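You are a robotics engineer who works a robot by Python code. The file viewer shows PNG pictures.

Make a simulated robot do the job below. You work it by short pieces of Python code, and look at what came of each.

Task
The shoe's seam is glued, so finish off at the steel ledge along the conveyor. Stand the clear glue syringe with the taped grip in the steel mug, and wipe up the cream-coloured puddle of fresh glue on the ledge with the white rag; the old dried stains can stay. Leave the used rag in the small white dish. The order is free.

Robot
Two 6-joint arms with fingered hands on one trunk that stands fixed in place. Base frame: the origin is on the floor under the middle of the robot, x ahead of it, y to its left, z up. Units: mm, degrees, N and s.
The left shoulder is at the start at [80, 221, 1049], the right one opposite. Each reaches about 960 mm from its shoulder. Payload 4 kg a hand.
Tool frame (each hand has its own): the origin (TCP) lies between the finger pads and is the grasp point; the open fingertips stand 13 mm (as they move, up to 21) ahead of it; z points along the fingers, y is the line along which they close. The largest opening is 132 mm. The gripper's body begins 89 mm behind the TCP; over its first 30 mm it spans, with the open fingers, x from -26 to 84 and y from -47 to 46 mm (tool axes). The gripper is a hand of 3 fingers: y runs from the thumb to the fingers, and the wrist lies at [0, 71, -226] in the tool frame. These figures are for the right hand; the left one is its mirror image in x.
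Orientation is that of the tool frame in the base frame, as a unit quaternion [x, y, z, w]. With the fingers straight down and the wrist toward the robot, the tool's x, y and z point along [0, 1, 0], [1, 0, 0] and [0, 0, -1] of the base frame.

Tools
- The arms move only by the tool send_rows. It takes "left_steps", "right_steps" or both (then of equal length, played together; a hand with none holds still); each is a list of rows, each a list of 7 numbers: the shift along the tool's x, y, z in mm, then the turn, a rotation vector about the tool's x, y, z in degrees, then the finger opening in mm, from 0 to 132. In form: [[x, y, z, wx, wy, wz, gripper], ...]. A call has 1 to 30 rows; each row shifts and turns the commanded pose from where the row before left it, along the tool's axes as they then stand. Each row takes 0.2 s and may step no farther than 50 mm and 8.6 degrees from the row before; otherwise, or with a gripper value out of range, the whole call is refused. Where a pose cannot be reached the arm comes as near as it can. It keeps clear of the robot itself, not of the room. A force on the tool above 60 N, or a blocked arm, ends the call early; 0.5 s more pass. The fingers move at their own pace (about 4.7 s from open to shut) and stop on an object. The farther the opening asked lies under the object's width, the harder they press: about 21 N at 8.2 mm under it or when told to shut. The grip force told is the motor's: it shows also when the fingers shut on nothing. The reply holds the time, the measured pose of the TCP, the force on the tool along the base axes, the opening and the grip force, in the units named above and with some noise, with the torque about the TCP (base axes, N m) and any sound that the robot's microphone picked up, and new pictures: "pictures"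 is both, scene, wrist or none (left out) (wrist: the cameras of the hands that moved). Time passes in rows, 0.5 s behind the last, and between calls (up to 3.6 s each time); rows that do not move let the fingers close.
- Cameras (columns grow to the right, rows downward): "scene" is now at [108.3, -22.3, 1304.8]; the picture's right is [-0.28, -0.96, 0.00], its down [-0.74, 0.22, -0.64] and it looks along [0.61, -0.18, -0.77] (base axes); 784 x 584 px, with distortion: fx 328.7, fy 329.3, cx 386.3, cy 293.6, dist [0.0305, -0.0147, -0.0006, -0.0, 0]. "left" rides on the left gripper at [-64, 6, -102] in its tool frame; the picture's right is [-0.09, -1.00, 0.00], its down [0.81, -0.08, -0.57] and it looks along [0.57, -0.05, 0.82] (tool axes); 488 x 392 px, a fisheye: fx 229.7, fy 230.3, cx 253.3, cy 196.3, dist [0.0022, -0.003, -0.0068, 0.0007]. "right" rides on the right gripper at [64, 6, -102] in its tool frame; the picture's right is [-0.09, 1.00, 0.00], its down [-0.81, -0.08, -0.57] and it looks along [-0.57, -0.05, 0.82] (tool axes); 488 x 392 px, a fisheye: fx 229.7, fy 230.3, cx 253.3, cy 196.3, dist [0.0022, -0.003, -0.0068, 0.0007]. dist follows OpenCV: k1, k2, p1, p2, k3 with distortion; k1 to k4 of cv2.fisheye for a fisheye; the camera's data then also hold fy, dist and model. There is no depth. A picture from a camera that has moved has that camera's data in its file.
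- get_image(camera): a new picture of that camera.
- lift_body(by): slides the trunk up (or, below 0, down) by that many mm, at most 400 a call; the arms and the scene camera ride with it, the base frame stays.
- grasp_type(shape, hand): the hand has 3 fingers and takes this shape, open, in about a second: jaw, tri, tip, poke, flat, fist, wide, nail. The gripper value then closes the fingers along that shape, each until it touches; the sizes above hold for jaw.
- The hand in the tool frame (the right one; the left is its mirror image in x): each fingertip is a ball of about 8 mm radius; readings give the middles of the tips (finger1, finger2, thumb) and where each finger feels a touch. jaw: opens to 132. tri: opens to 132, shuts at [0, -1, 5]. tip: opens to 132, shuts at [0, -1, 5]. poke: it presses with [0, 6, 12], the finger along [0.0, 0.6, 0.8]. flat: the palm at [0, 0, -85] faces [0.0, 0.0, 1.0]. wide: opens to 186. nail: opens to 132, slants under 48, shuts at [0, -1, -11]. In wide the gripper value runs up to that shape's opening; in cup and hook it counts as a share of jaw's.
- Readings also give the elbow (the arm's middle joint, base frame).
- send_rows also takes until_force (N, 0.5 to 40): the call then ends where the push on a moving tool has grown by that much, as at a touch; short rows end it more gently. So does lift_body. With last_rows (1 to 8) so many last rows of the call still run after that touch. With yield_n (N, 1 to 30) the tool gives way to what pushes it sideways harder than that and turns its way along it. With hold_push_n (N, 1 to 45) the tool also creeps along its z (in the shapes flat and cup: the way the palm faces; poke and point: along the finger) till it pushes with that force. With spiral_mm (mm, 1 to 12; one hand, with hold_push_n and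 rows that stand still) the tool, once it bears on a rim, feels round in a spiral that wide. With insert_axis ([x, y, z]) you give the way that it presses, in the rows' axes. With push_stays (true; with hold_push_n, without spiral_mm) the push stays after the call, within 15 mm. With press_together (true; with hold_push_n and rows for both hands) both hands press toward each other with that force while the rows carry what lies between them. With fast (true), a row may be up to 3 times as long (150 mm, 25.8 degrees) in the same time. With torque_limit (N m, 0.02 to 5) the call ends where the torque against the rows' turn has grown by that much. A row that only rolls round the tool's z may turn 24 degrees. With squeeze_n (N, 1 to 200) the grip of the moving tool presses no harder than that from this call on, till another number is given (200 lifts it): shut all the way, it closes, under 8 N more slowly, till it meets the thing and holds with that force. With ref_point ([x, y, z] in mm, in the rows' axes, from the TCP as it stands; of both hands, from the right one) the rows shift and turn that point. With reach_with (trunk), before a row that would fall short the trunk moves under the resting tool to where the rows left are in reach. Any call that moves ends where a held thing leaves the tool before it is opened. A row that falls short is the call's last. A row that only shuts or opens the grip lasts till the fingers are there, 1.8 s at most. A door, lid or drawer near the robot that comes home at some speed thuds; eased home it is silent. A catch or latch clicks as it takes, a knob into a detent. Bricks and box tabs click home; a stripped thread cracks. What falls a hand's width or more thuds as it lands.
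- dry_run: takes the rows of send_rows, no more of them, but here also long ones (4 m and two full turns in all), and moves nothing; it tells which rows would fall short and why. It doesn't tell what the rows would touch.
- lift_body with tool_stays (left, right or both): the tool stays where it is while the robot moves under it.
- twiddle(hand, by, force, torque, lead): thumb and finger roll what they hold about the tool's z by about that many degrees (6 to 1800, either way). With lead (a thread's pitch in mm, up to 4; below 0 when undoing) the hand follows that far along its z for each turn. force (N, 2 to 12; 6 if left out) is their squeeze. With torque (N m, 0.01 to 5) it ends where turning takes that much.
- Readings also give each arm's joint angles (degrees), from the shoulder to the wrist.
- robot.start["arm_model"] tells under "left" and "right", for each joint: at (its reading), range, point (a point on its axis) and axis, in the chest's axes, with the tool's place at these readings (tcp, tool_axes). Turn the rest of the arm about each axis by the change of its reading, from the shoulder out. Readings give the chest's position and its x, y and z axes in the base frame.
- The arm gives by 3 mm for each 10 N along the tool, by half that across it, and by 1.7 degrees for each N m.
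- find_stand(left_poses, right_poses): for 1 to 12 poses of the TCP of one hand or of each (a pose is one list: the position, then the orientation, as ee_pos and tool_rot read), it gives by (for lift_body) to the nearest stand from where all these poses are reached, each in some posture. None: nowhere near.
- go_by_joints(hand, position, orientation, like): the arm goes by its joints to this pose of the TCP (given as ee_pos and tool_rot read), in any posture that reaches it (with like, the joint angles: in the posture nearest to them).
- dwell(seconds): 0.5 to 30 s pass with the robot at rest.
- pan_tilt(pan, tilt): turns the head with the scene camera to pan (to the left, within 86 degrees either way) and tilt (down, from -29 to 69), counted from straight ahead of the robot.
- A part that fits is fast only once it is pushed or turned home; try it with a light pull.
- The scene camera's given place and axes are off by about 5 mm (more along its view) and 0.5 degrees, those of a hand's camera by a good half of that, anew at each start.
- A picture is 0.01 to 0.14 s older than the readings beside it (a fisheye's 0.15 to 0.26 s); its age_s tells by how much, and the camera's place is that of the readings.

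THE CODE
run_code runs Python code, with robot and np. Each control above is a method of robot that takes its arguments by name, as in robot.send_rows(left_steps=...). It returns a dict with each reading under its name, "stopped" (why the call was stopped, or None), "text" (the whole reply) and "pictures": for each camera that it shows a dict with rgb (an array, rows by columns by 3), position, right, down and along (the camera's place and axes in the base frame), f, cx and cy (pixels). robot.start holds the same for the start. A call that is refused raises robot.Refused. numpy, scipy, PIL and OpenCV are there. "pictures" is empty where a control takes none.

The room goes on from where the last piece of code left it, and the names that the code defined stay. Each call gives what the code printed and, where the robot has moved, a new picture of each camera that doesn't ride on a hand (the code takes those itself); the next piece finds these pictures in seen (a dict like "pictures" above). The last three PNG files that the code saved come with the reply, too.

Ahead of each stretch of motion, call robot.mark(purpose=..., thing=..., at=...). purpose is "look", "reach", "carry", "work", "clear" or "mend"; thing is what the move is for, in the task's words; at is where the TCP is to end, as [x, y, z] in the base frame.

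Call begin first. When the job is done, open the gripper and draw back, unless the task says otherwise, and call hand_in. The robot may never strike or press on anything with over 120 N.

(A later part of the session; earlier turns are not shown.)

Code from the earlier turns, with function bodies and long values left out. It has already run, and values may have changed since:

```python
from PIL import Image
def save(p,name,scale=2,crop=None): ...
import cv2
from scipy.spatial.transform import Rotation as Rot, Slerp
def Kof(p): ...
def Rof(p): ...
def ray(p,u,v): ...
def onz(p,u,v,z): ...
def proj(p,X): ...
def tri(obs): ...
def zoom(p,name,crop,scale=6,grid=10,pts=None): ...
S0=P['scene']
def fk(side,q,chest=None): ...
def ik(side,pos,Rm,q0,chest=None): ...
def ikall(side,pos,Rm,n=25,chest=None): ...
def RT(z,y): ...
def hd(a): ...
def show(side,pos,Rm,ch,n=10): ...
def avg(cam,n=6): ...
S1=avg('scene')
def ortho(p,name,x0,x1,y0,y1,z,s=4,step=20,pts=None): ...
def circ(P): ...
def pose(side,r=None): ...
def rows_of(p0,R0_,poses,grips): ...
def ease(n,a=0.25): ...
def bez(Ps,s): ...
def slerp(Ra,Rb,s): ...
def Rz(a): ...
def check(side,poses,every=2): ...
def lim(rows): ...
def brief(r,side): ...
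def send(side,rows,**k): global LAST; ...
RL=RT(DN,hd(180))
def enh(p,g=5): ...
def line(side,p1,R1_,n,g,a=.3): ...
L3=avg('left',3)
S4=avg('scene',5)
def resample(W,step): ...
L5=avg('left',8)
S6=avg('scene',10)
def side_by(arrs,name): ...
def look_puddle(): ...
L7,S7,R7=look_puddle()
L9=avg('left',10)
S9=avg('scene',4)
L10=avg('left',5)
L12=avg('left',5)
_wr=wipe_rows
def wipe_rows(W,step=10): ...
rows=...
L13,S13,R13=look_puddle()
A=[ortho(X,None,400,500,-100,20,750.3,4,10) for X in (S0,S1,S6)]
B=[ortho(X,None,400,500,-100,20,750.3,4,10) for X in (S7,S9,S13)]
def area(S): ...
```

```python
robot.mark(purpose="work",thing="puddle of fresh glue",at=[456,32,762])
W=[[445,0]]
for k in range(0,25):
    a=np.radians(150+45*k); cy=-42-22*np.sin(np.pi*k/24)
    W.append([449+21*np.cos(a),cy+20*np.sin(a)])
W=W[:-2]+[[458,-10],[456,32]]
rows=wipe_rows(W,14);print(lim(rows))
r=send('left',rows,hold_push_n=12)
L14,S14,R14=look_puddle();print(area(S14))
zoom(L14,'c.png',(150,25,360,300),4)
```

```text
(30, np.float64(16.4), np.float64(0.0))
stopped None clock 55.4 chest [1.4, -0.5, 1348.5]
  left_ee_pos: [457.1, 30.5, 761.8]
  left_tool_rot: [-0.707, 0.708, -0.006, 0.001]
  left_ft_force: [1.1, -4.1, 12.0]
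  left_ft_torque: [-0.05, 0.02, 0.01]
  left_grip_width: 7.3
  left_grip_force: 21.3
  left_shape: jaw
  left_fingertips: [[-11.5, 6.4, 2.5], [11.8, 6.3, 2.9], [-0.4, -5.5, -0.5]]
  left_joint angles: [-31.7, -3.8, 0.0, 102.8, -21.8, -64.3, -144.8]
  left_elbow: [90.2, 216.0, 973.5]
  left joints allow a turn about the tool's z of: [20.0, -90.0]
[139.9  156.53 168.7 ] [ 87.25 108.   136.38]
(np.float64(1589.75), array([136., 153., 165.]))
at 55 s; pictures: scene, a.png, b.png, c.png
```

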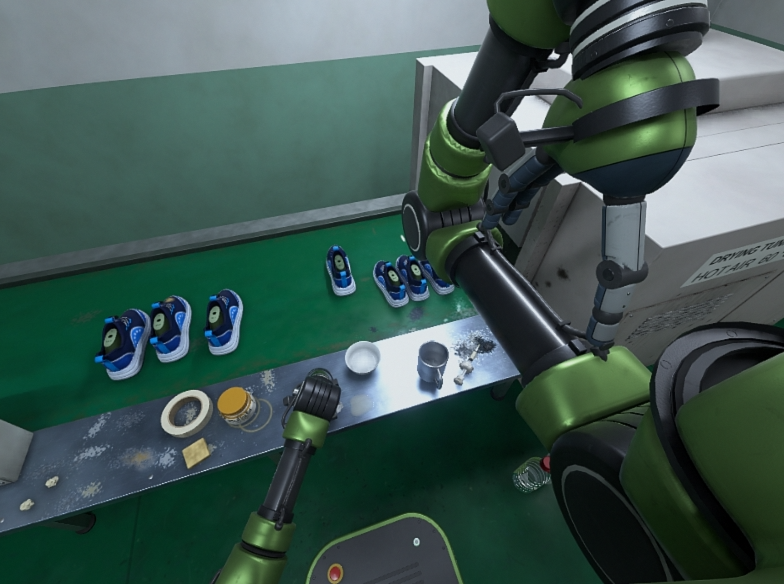

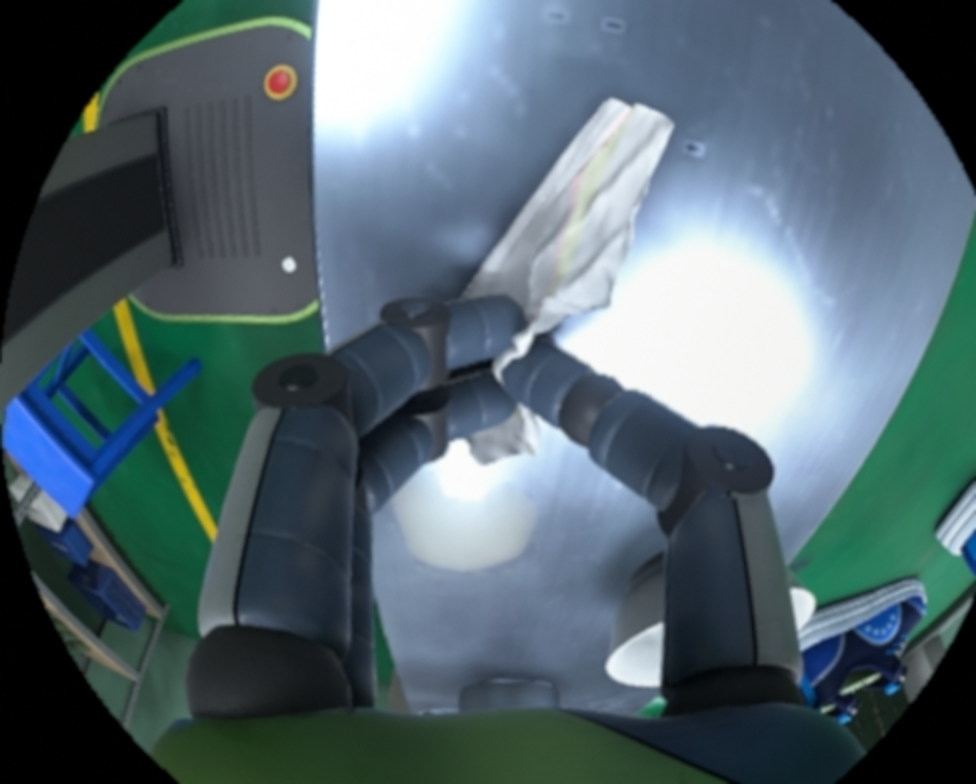

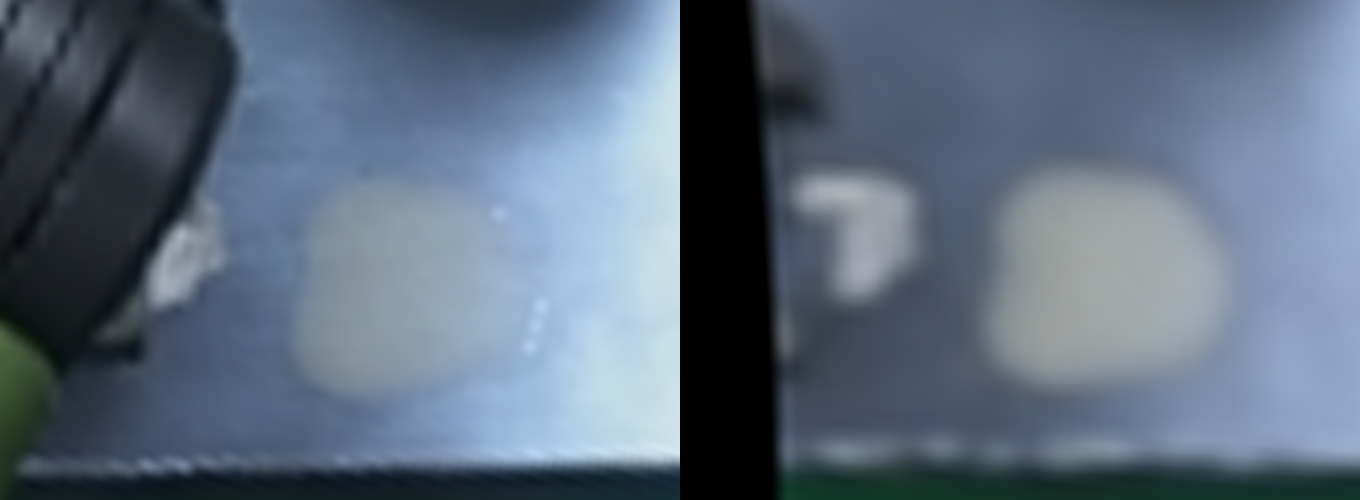

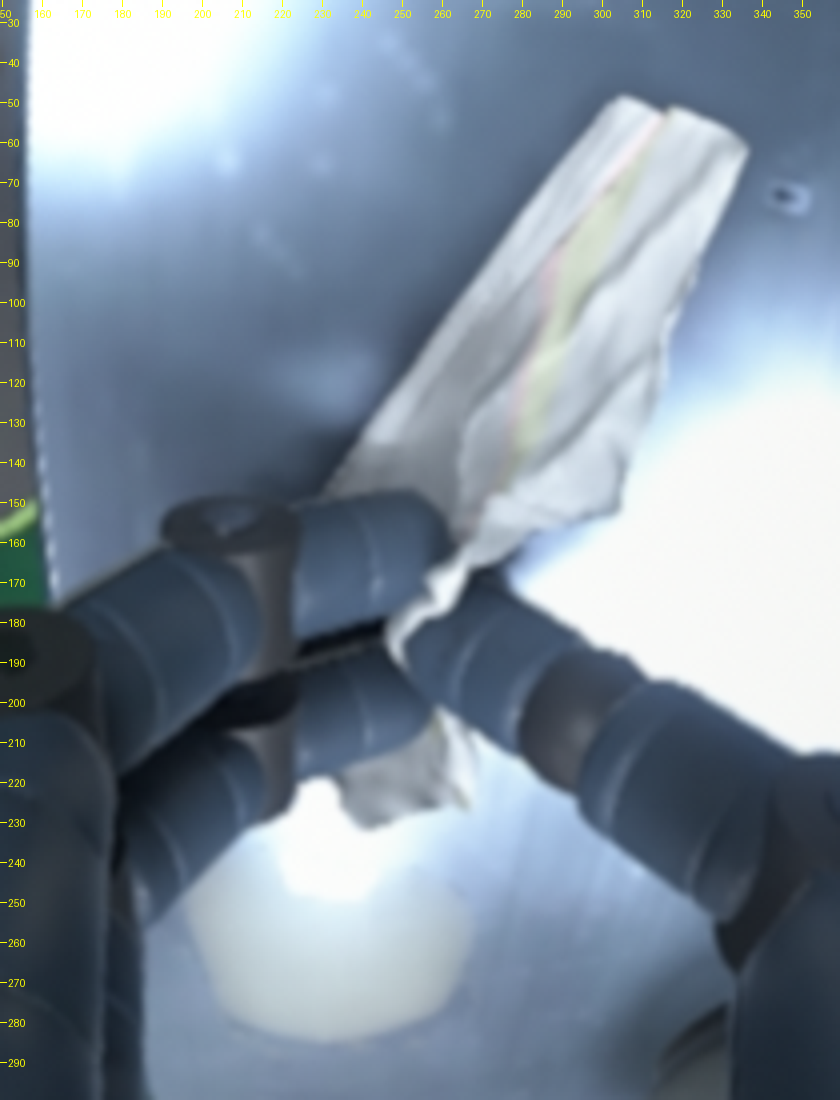

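```python
def raw_ortho(p,x0,x1,y0,y1,z=750.3,s=1):
    xs=np.arange(x1,x0,-1/s);ys=np.arange(y1,y0,-1/s);X,Y=np.meshgrid(xs,ys,indexing='ij')
    uv=proj(p,np.stack([X.ravel(),Y.ravel(),np.full(X.size,z)],1)).astype(np.float32)
    return cv2.remap(p['rgb'].astype(np.float32),uv[:,0].reshape(X.shape),uv[:,1].reshape(X.shape),cv2.INTER_LINEAR),X,Y
def opac(S):
    a,X,Y=raw_ortho(S,410,500,-105,-5)
    c=a[...,2]-a[...,0]
    m=(np.hypot((X-450)/37,(Y+47)/41)>1)&(X>413)
    Bm=np.stack([np.ones_like(X),X-450,Y+50,(Y+50)**2,(X-450)*(Y+50)],-1)
    k=np.linalg.lstsq(Bm[m],c[m],rcond=None)[0];bg=Bm@k
    o=(bg-c)/(bg-14)
    return o,float(o[~m].sum()),float(np.median(o[np.hypot(X-450,Y+48)<14]))
ims=[]
for n,S in dict(S4=S4,S6=S6,S7=S7,S9=S9,S13=S13,S14=S14).items():
    o,t,c=opac(S);print(n,round(t),round(c,2),'depth',round(-np.log(max(1e-3,1-c)),2));ims.append(cv2.resize((np.clip(o,0,1)*255).astype(np.uint8),None,fx=2.5,fy=2.5))
side_by(ims,'a.png')
```

```text
S4 1957 0.98 depth 3.73
S6 1799 0.85 depth 1.87
S7 1891 0.78 depth 1.52
S9 1873 0.77 depth 1.45
S13 1823 0.71 depth 1.23
S14 1335 0.64 depth 1.01
at 55 s; pictures: a.png
```

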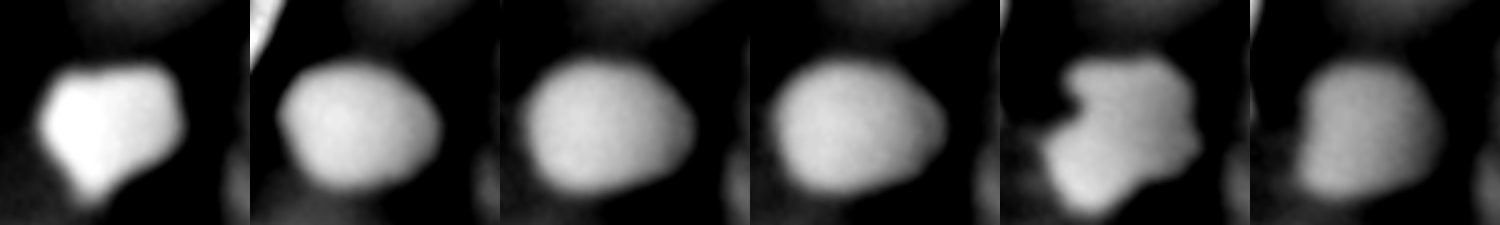

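```python
robot.mark(purpose="work",thing="puddle of fresh glue",at=[440,-112,762])
W=[[447,0],[432,-25],[428,-36],[450,-40],[468,-46],[450,-53],[427,-60],[447,-67],[465,-73],[445,-80],[424,-86],[440,-92],[456,-97],[440,-102],[425,-107],[440,-112]]
rows=wipe_rows(W,10);print(lim(rows))
r=send('left',rows,hold_push_n=10)
L15=avg('left',6);save(L15,'a.png');zoom(L15,'c.png',(150,0,360,275),4)
```

```text
(30, np.float64(11.0), np.float64(0.0))
stopped None clock 62.0 chest [1.6, 0.2, 1347.6]
  left_ee_pos: [437.1, -110.6, 761.7]
  left_tool_rot: [-0.706, 0.708, -0.003, 0.001]
  left_ft_force: [-4.2, 2.0, 11.0]
  left_ft_torque: [-0.04, 0.04, 0.0]
  left_grip_width: 7.2
  left_grip_force: 20.8
  left_shape: jaw
  left_fingertips: [[-11.5, 6.4, 2.5], [11.8, 6.3, 2.9], [-0.4, -5.5, -0.5]]
  left_joint angles: [-49.2, 8.2, 0.0, 89.0, -31.0, -70.8, -127.5]
  left_elbow: [141.5, 153.9, 980.2]
  left joints allow a turn about the tool's z of: [30.0, -80.0]
at 62 s; pictures: scene, a.png, c.png
```

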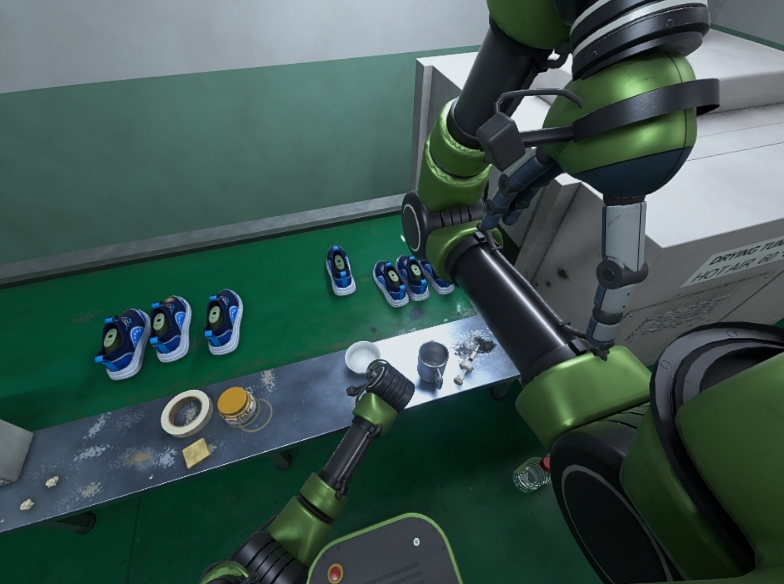

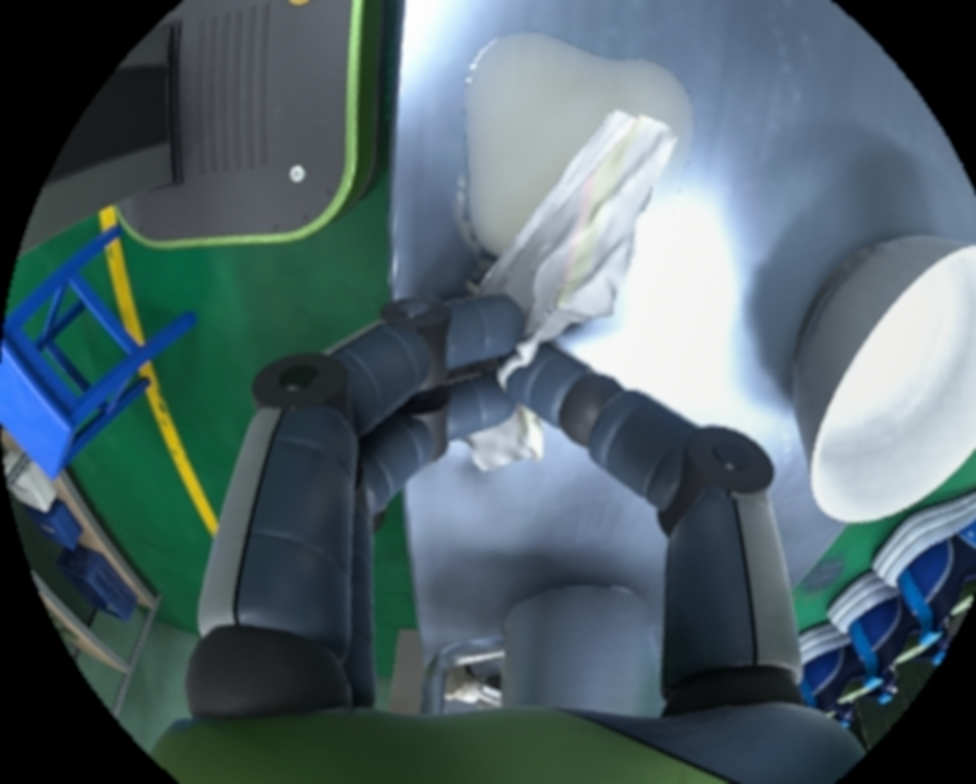

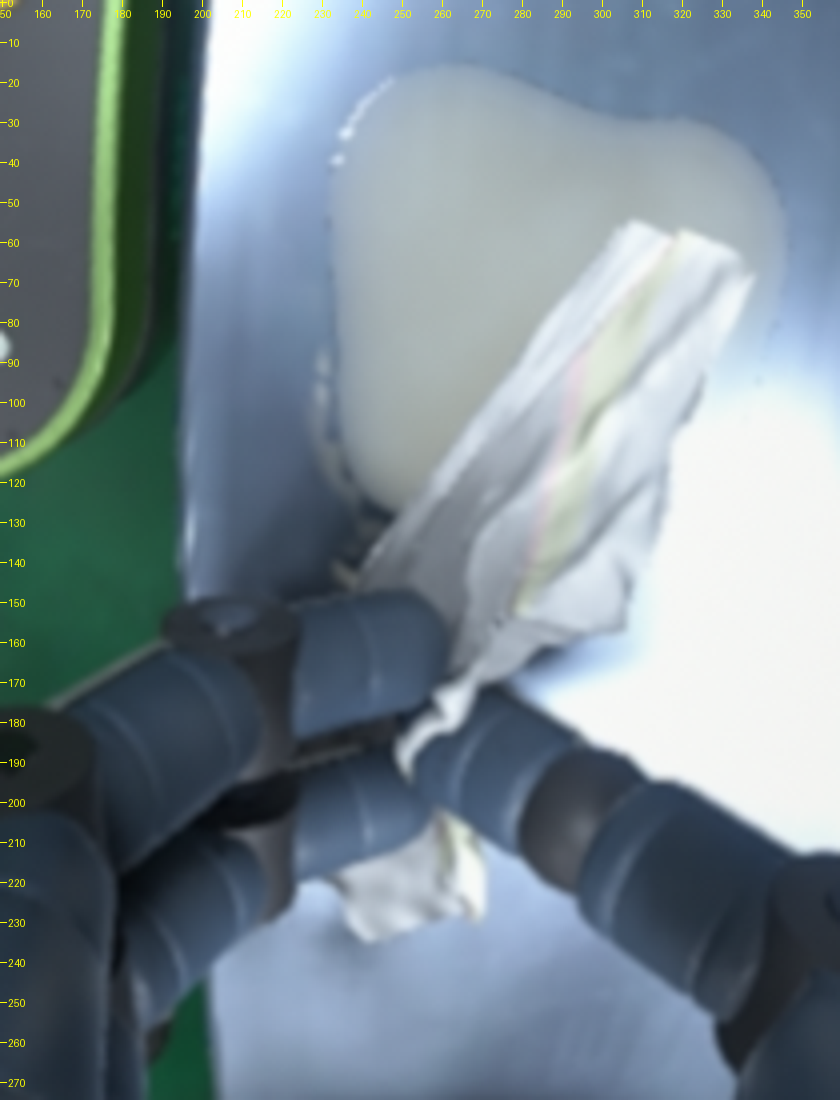

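```python
def poly_rows(W):
    p0,Ra=pose('left');return rows_of(p0,Ra,[(np.r_[q,p0[2]],Ra) for q in W],0)
robot.mark(purpose="work",thing="puddle of fresh glue",at=[456,32,762])
W=[[434,-90]]
for x in [430,452,440,462]:
    W+=[[x,-62],[x,-34],[x+4,-18],[x+8,-40],[x+8,-66],[x+4,-82]]
W+=[[452,-62],[446,-34],[448,-6],[453,18],[456,32]]
rows=poly_rows(W);print(lim(rows))
r=send('left',rows,hold_push_n=15)
L16,S16,R16=look_puddle()
def vol(S):
    o,t,c=opac(S);a,X,Y=raw_ortho(S,410,500,-105,-5);m=np.hypot((X-450)/37,(Y+47)/41)<=1
    return round(t),round(c,2),round(float((-np.log(1-np.clip(o[m],-.2,.97))).sum()))
for n,S in dict(S4=S4,S6=S6,S7=S7,S9=S9,S13=S13,S14=S14,S16=S16).items(): print(n,vol(S))
zoom(L16,'c.png',(150,25,360,300),4)
```

```text
(30, np.float64(28.6), np.float64(0.0))
stopped None clock 68.6 chest [1.2, -0.2, 1347.6]
  left_ee_pos: [458.5, 31.0, 760.9]
  left_tool_rot: [-0.706, 0.708, -0.007, 0.0]
  left_ft_force: [-1.5, -4.4, 15.5]
  left_ft_torque: [-0.11, 0.08, -0.02]
  left_grip_width: 7.5
  left_grip_force: 21.5
  left_shape: jaw
  left_fingertips: [[-11.5, 6.4, 2.5], [12.4, 5.9, 2.0], [-0.4, -5.5, -0.5]]
  left_touch: [[-12.6, 3.3, 7.0], -, -]
  left_joint angles: [-31.6, -3.6, 0.0, 102.5, -21.7, -64.1, -144.9]
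  left_elbow: [90.2, 215.4, 972.1]
  left joints allow a turn about the tool's z of: [20.0, -90.0]
[136.43 153.83 167.53] [ 87.58 108.42 137.04]
S4 (1957, 0.98, 5119)
S6 (1799, 0.85, 3495)
S7 (1891, 0.78, 3341)
S9 (1873, 0.77, 3280)
S13 (1823, 0.71, 3005)
S14 (1335, 0.64, 1937)
S16 (1246, 0.59, 1749)
at 69 s; pictures: scene, a.png, b.png, c.png
```

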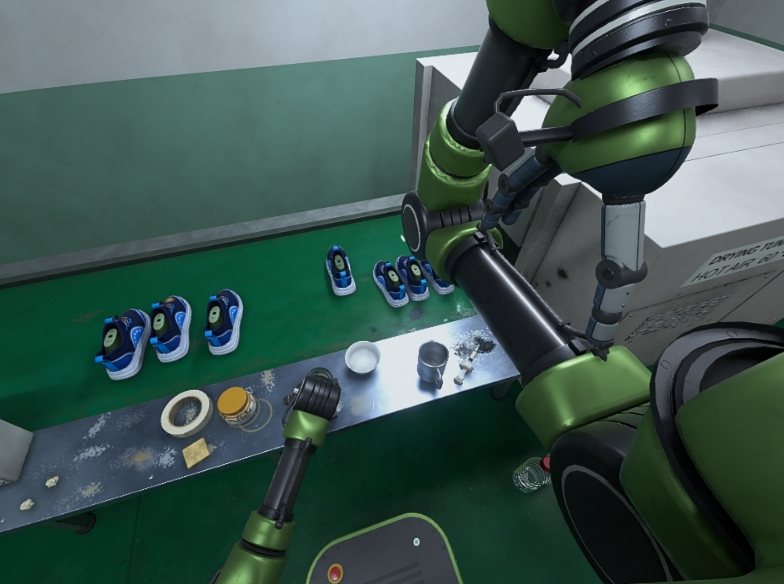

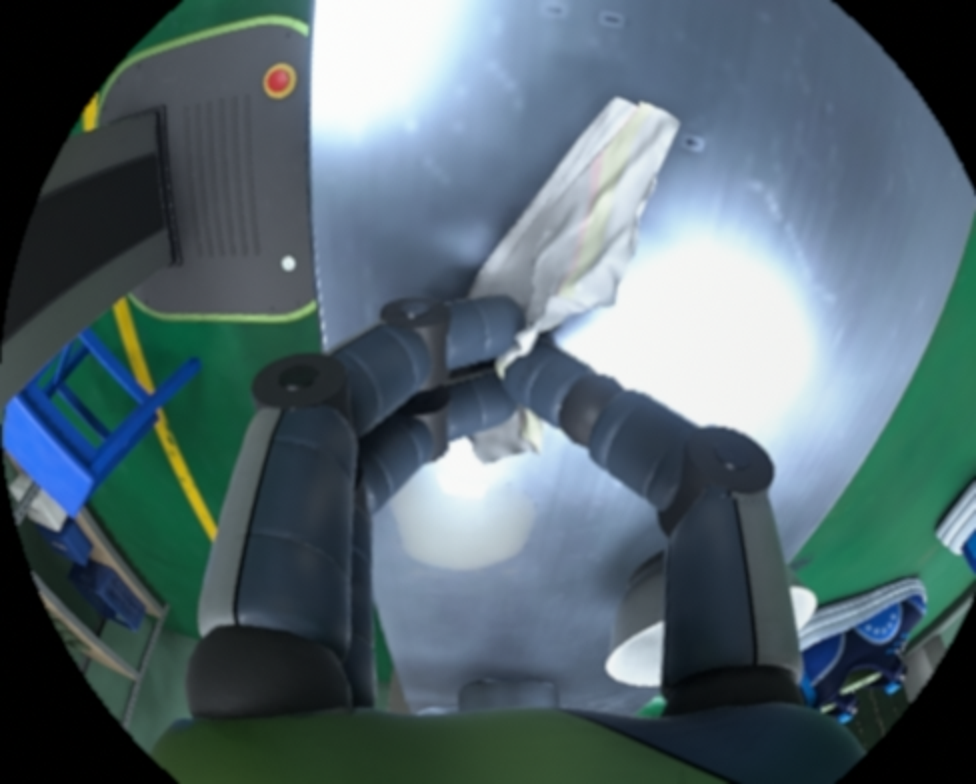

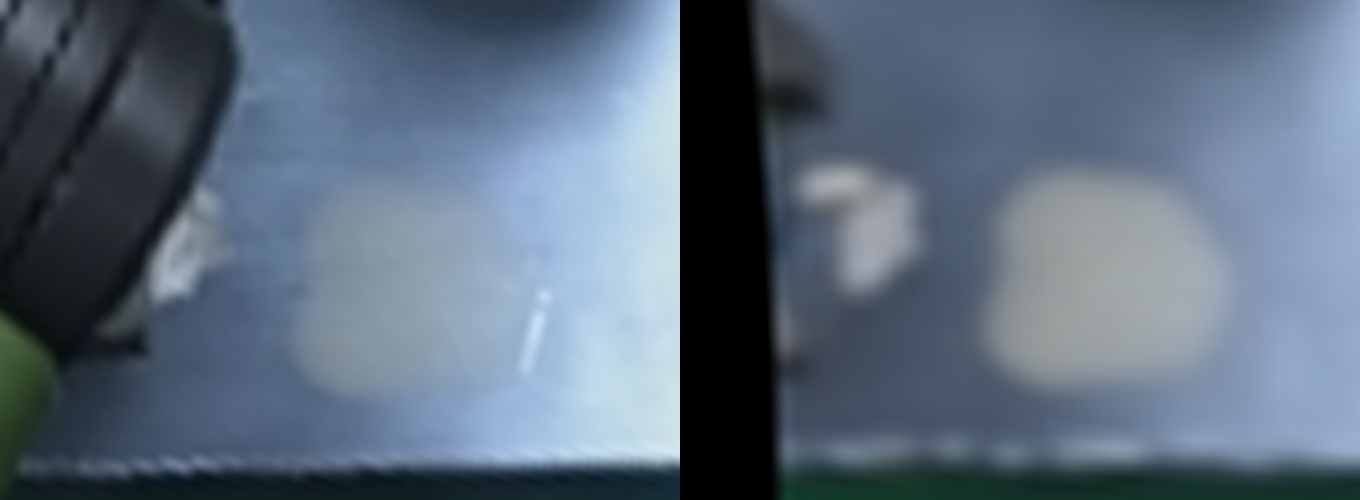

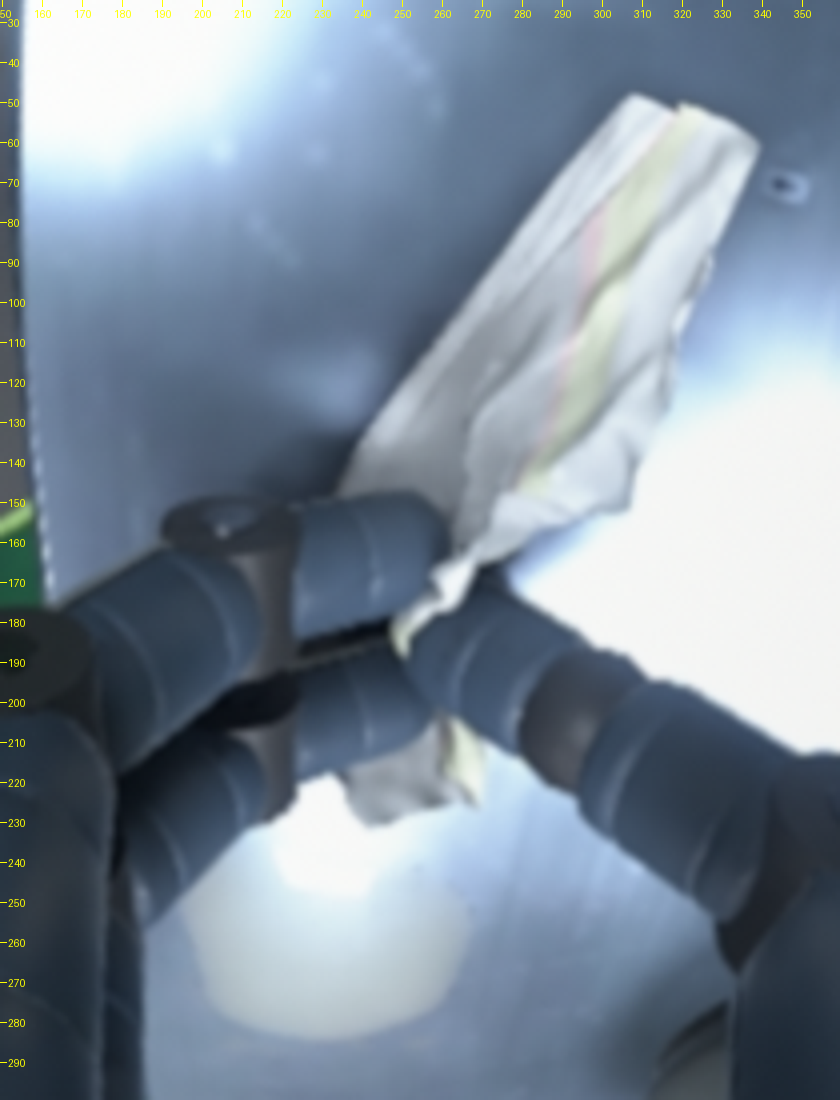

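```python
robot.mark(purpose="mend",thing="white rag",at=[468,62,790])
p0,Ra=pose('left')
rows=[[0,0,-5,0,0,0,0],[0,0,0,0,0,0,30]]
r=send('left',rows)
L17=avg('left',4)
p0,Ra=pose('left')
ps=[(bez([p0,p0+[0,0,28],[468,62,792]],s),RL) for s in ease(6,.3)]
r=send('left',rows_of(p0,Ra,ps,30))
L18=avg('left',6);save(L18,'a.png');zoom(L17,'c.png',(150,25,360,300),4);ortho(L18,'b.png',400,540,-100,140,755,4.5,10)
```

```text
stopped None clock 70.3 chest [1.7, 0.4, 1347.4]
  left_ee_pos: [456.1, 32.1, 762.4]
  left_tool_rot: [-0.706, 0.708, 0.0, 0.0]
  left_ft_force: [-1.2, 0.4, 1.5]
  left_ft_torque: [0.0, 0.09, 0.01]
  left_grip_width: 25.5
  left_grip_force: 0.2
  left_shape: jaw
  left_fingertips: [[-12.1, 14.8, 1.5], [12.0, 14.0, 1.2], [0.2, -10.1, -0.9]]
  left_joint angles: [-31.5, -3.7, 0.0, 102.7, -21.7, -64.8, -145.3]
  left_elbow: [93.0, 216.6, 970.3]
  left joints allow a turn about the tool's z of: [20.0, -80.0]
stopped None clock 72.2 chest [2.4, -0.3, 1348.0]
  left_ee_pos: [469.6, 64.4, 788.5]
  left_tool_rot: [-0.707, 0.708, -0.003, 0.001]
  left_ft_force: [-0.2, -0.4, -0.1]
  left_ft_torque: [-0.01, -0.01, -0.01]
  left_grip_width: 29.9
  left_grip_force: 0.1
  left_shape: jaw
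  left_fingertips: [[-12.3, 23.0, 4.4], [12.3, 22.9, 5.1], [0.5, -23.8, 4.5]]
  left_joint angles: [-26.4, -4.2, 0.0, 107.7, -18.0, -67.2, -152.1]
  left_elbow: [90.4, 215.0, 971.5]
  left joints allow a turn about the tool's z of: [10.0, -80.0]
at 72 s; pictures: scene, a.png, c.png, b.png
```

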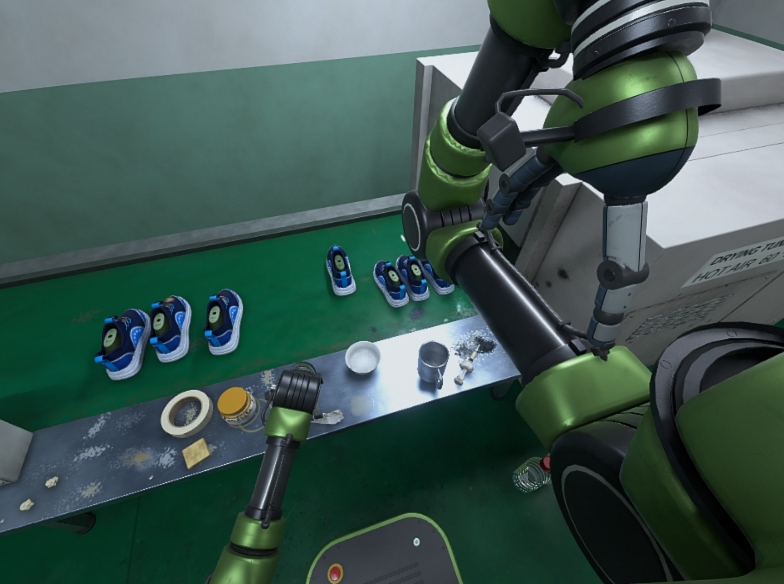

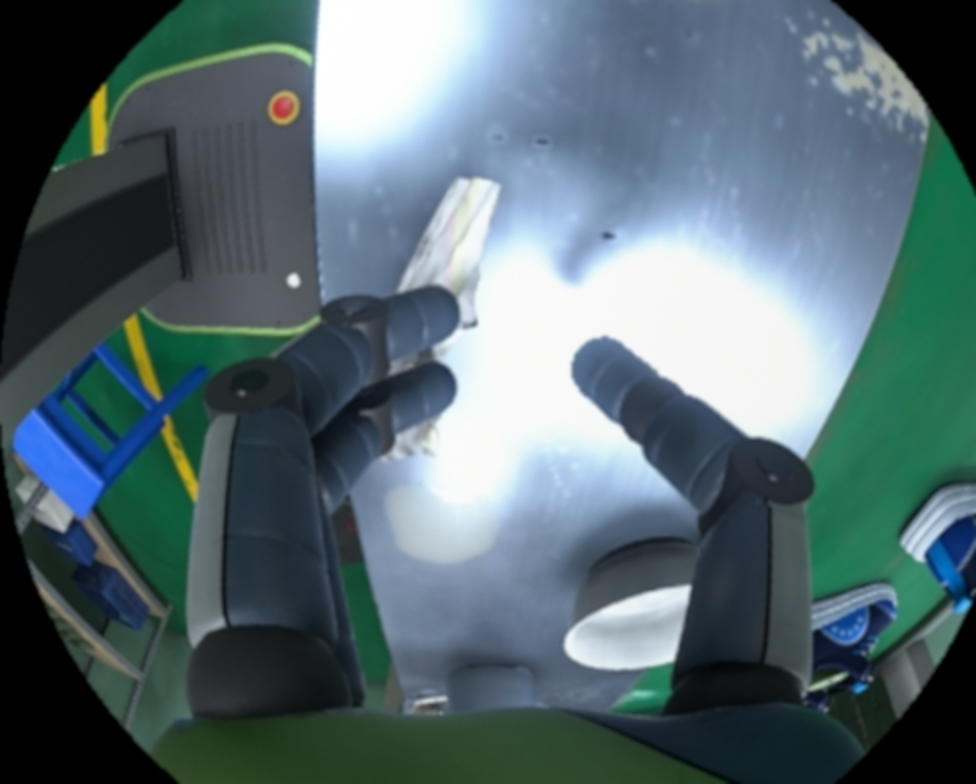

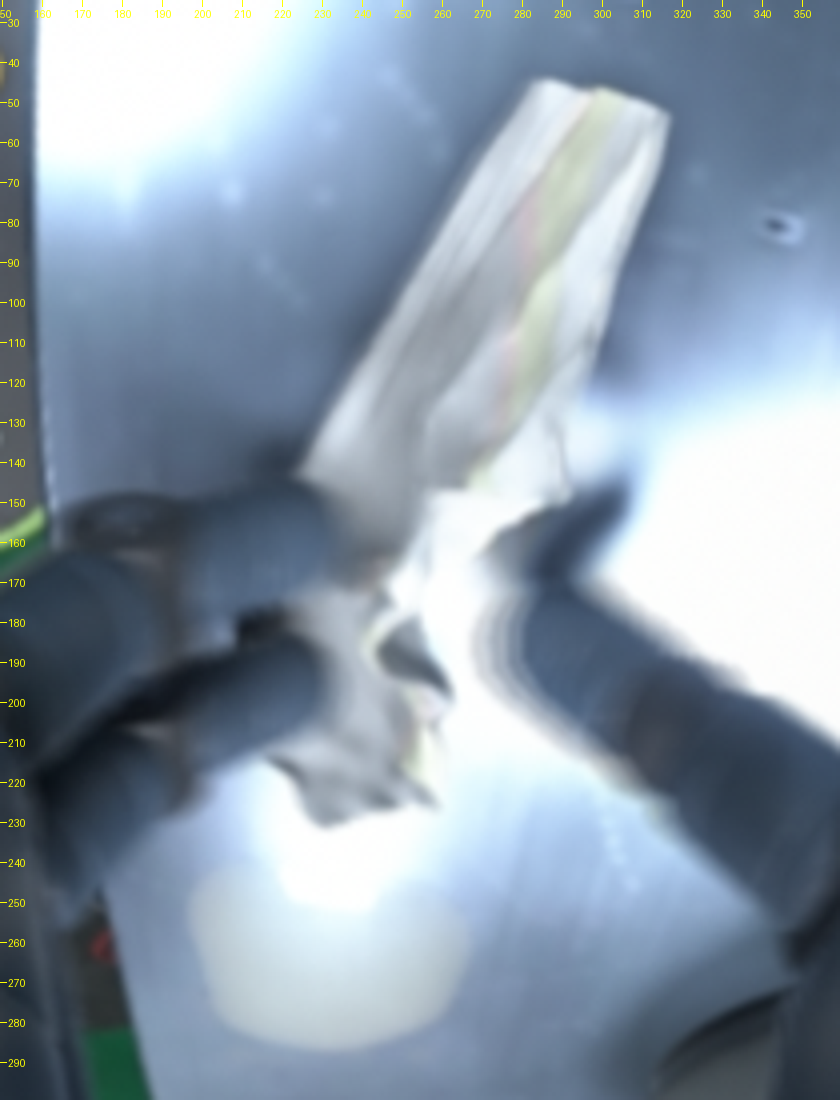

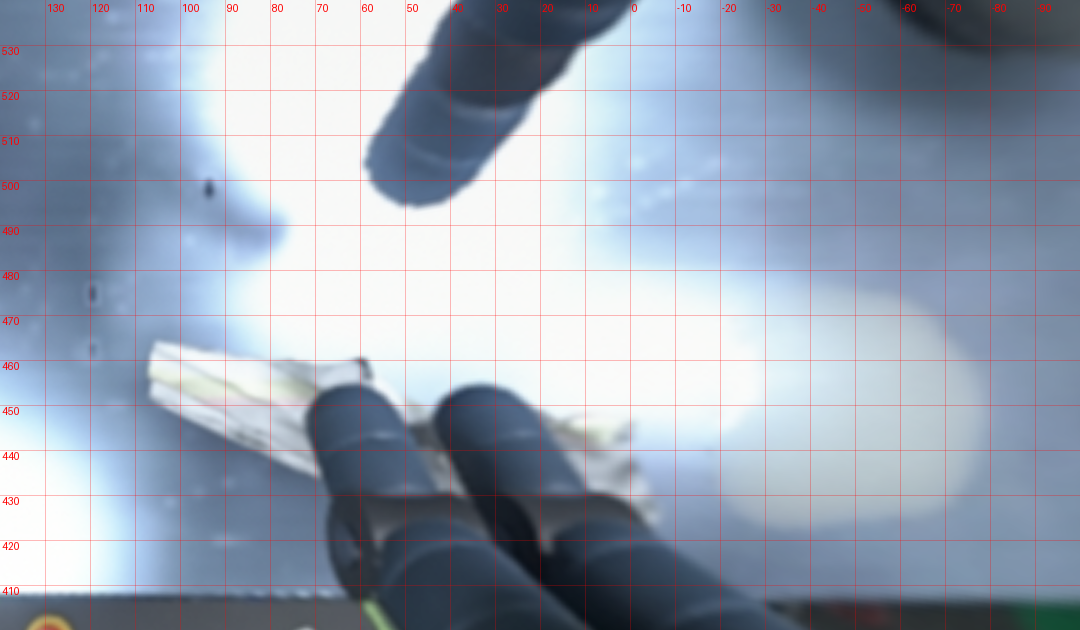

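```python
L18=avg('left',10);S18=avg('scene',10);R18=avg('right',5)
zoom(enh(L18,2.5),'a.png',(160,70,310,290),5)
ortho(S18,'b.png',390,540,-100,140,755,4.5,10)
print(vol(S18))
```

```text
(1191, 0.57, 1664)
at 72 s; pictures: a.png, b.png
```

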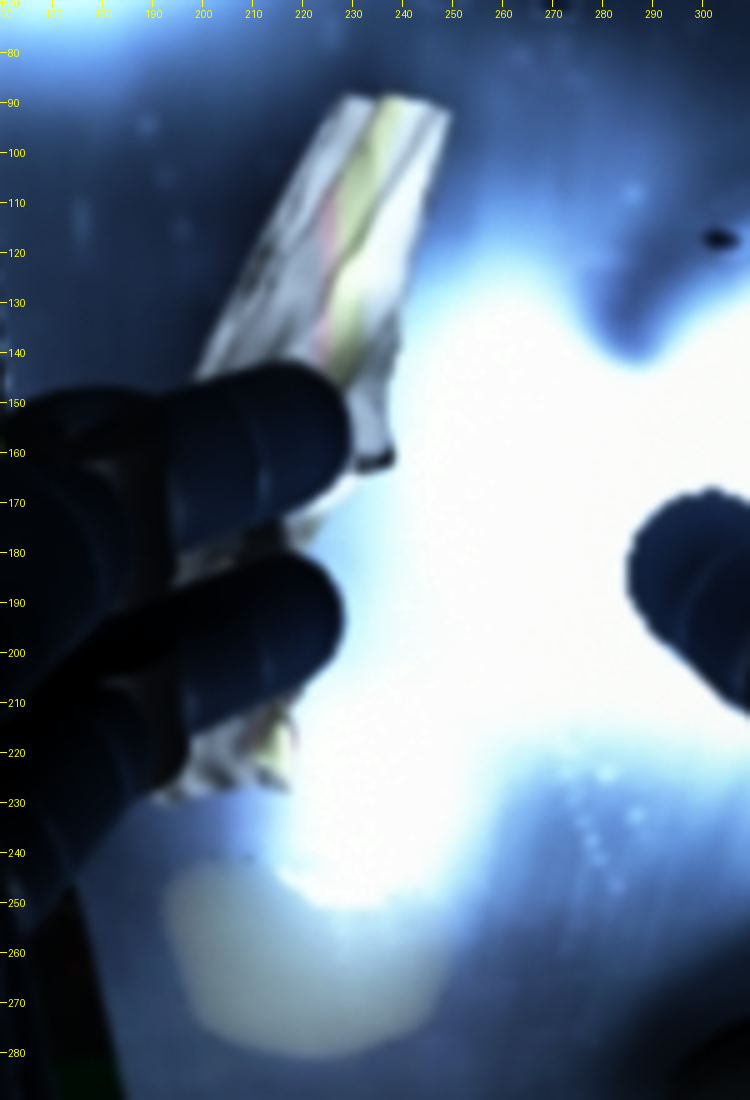

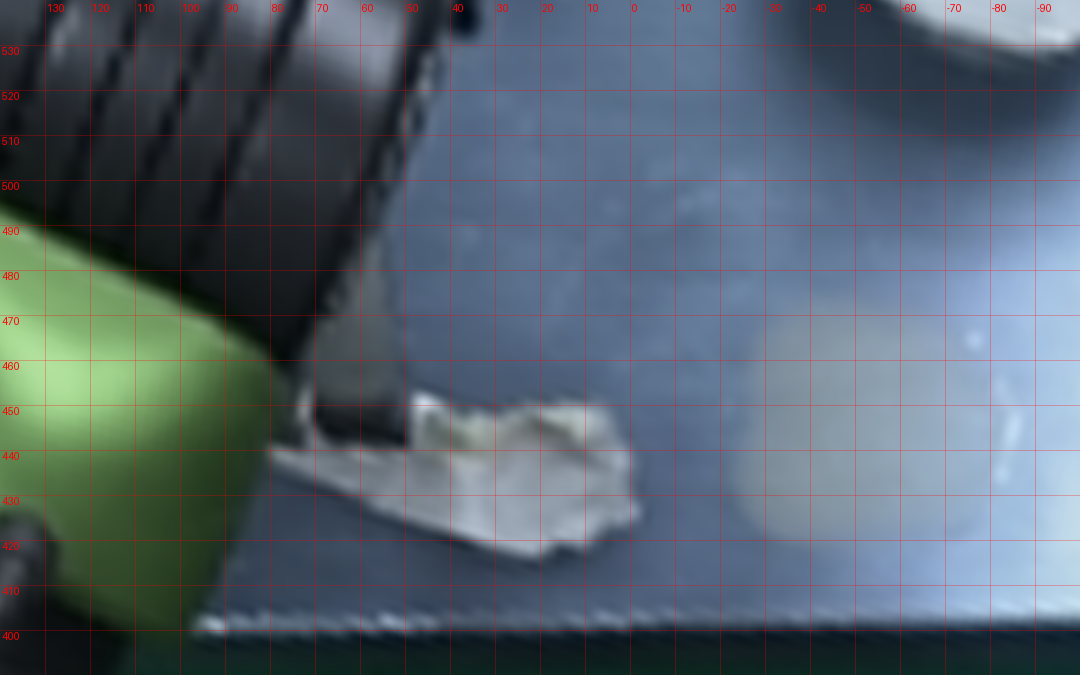

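```python
Sa=avg('scene',16);La=avg('left',8)
r=robot.dwell(seconds=4);LAST=r
Sb=avg('scene',16);Lb=avg('left',8)
print(vol(Sa),vol(Sb))
for L in (La,Lb): print(L['rgb'][262:274,210:232].mean((0,1)),L['rgb'][288:298,210:232].mean((0,1)))
for S in (Sa,Sb): print(S['rgb'][401:406,356:362].mean((0,1)), S['rgb'][386:390,352:358].mean((0,1)))
side_by([cv2.resize(enh(L,2.5)['rgb'][70:290,170:290],None,fx=4,fy=4,interpolation=cv2.INTER_CUBIC) for L in (La,Lb)],'a.png')
```

```text
(1192, 0.58, 1663) (1189, 0.57, 1660)
[196.85 212.66 220.94] [123.18 141.14 166.05]
[195.76 211.59 219.92] [122.14 139.94 164.76]
[136.83 154.2  168.27] [ 88.5  109.62 138.12]
[136.8  154.33 168.23] [ 88.67 109.96 138.42]
at 76 s; pictures: scene, a.png
```

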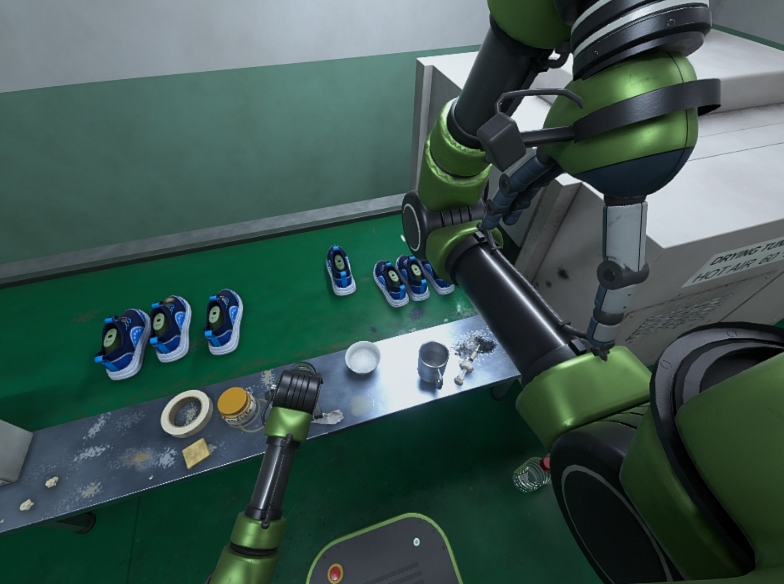

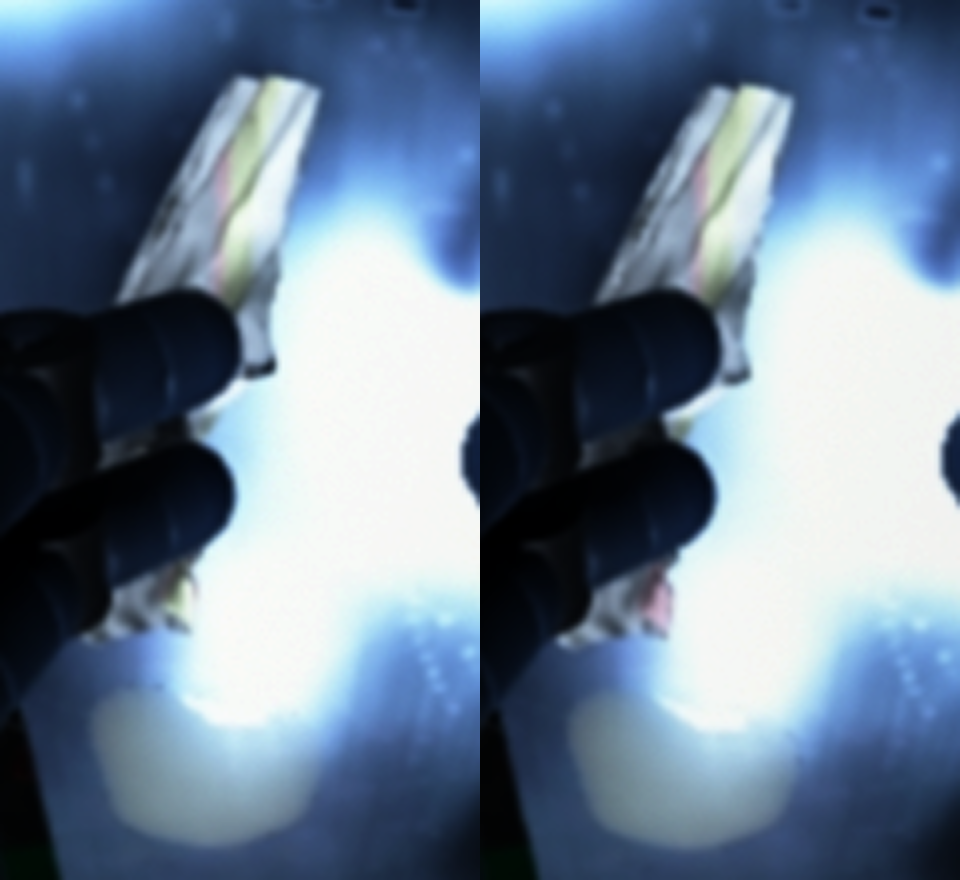

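```python
robot.mark(purpose="reach",thing="white rag",at=[461,75,765])
r=send('left',line('left',[461,75,779],RL,4,4))
r=send('left',[[0,0,3,0,0,0,4]]*3+[[0,0,0,0,0,0,4]]*3,hold_push_n=8)
L19=avg('left',4);zoom(L19,'a.png',(150,25,360,300),4)
```

```text
stopped None clock 77.7 chest [2.3, -0.3, 1348.0]
  left_ee_pos: [461.4, 74.0, 777.7]
  left_tool_rot: [0.708, -0.706, 0.0, 0.002]
  left_ft_force: [0.2, 0.0, -0.1]
  left_ft_torque: [0.0, 0.0, 0.02]
  left_grip_width: 5.0
  left_grip_force: 0.1
  left_shape: jaw
  left_fingertips: [[-11.4, 8.7, 4.0], [11.9, 8.5, 3.4], [0.3, -6.5, 1.7]]
  left_joint angles: [-25.3, -6.0, 0.0, 108.0, -17.6, -65.9, -152.5]
  left_elbow: [77.7, 220.7, 970.7]
  left joints allow a turn about the tool's z of: [10.0, -80.0]
stopped None clock 79.5 chest [2.8, -0.0, 1347.9]
  left_ee_pos: [461.9, 74.8, 763.7]
  left_tool_rot: [0.709, -0.706, 0.002, -0.002]
  left_ft_force: [0.6, -0.1, 9.4]
  left_mean force: [0.01, 1.15, 10.11]
  left_ft_torque: [-0.01, -0.06, -0.01]
  left_grip_width: 4.0
  left_grip_force: 0.0
  left_shape: jaw
  left_fingertips: [[-11.9, 9.5, 4.9], [11.7, 9.0, 4.7], [-0.7, -9.9, 4.0]]
  left_touch: [-, -, [0.3, -10.5, 14.1]]
  left_joint angles: [-25.3, -6.1, 0.0, 105.7, -18.1, -63.3, -151.6]
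  left_elbow: [78.8, 220.0, 970.8]
  left joints allow a turn about the tool's z of: [10.0, -90.0]
at 80 s; pictures: scene, a.png
```

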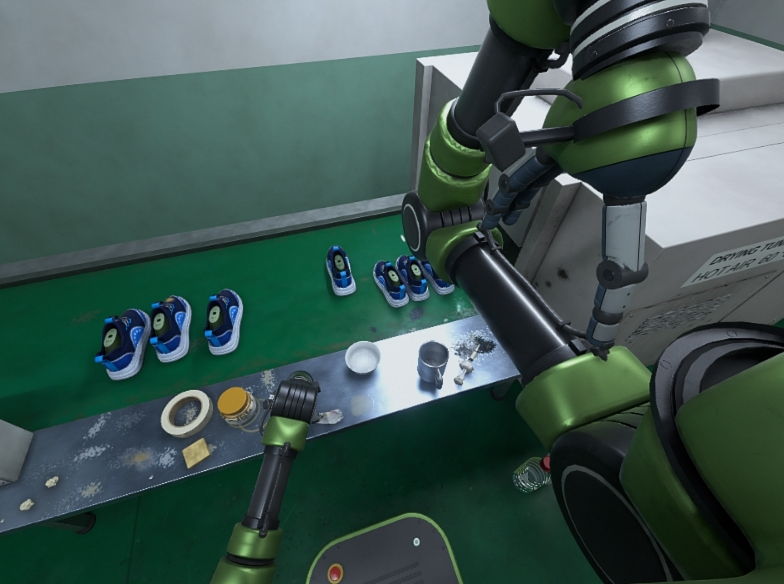

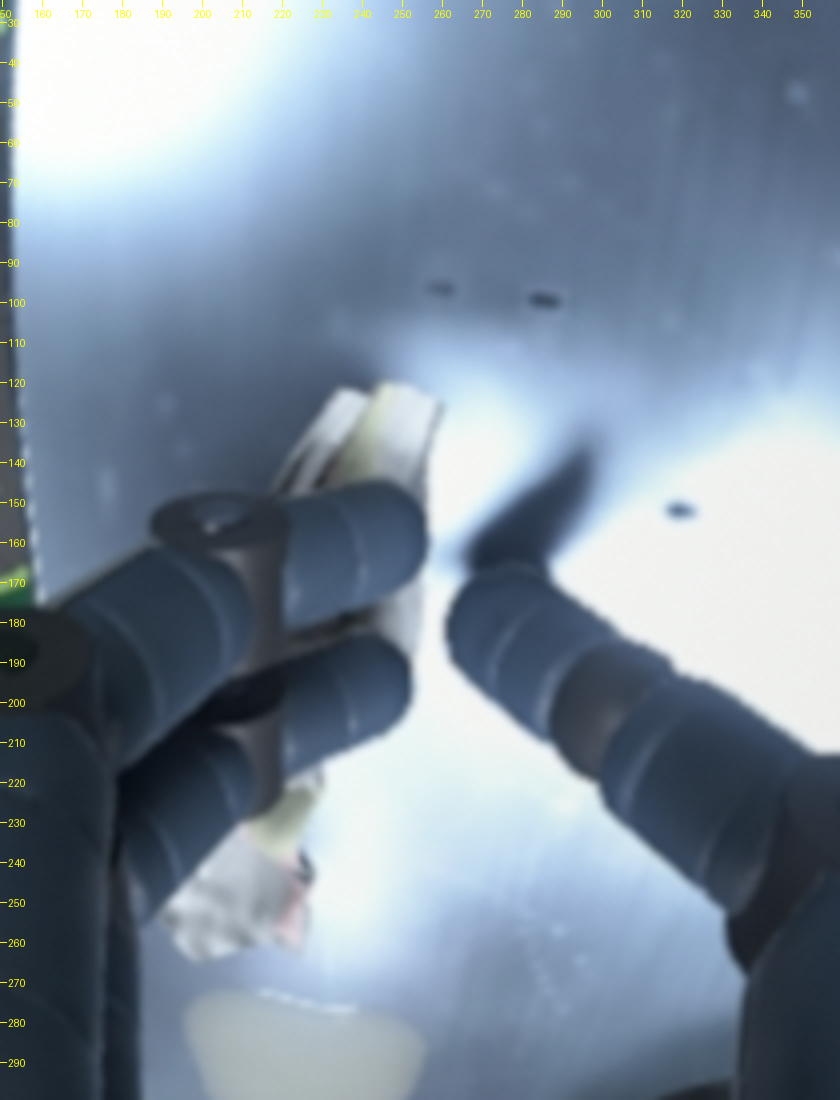

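```python
def wipe2(W,step,g,Rt=None,nrot=4):
    p0,Ra=pose('left')
    while True:
        pts=resample([p0[:2]]+W,step)
        if len(pts)<=30: break
        step*=1.02
    Rt=Ra if Rt is None else Rt
    return rows_of(p0,Ra,[(np.r_[q,p0[2]],slerp(Ra,Rt,min(1,(i+1)/nrot))) for i,q in enumerate(pts)],g)
RLt=RL@Rot.from_euler('x',7,degrees=True).as_matrix()
robot.mark(purpose="work",thing="puddle of fresh glue",at=[460,-52,764])
rows=wipe2([[466,30],[468,-10],[472,-40],[470,-62],[458,-70],[448,-58],[448,-40],[458,-36],[460,-52]],8,4,RLt);print(lim(rows))
r=send('left',rows,hold_push_n=8)
L20=avg('left',4);zoom(L20,'a.png',(150,25,360,300),4)
```

```text
(28, np.float64(7.7), np.float64(1.67))
stopped None clock 85.8 chest [3.0, -0.0, 1347.9]
  left_ee_pos: [458.0, -52.8, 766.0]
  left_tool_rot: [-0.705, 0.707, -0.039, 0.041]
  left_ft_force: [-0.7, 0.2, 5.4]
  left_ft_torque: [-0.03, 0.06, -0.04]
  left_grip_width: 4.1
  left_grip_force: 0.0
  left_shape: jaw
  left_fingertips: [[-11.6, 10.9, 5.8], [12.8, 10.6, 5.9], [0.5, -10.9, 3.9]]
  left_joint angles: [-44.2, 1.5, 0.0, 96.3, -34.0, -65.0, -130.5]
  left_elbow: [110.7, 189.3, 976.5]
  left joints allow a turn about the tool's z of: [30.0, -80.0]
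at 86 s; pictures: scene, a.png
```

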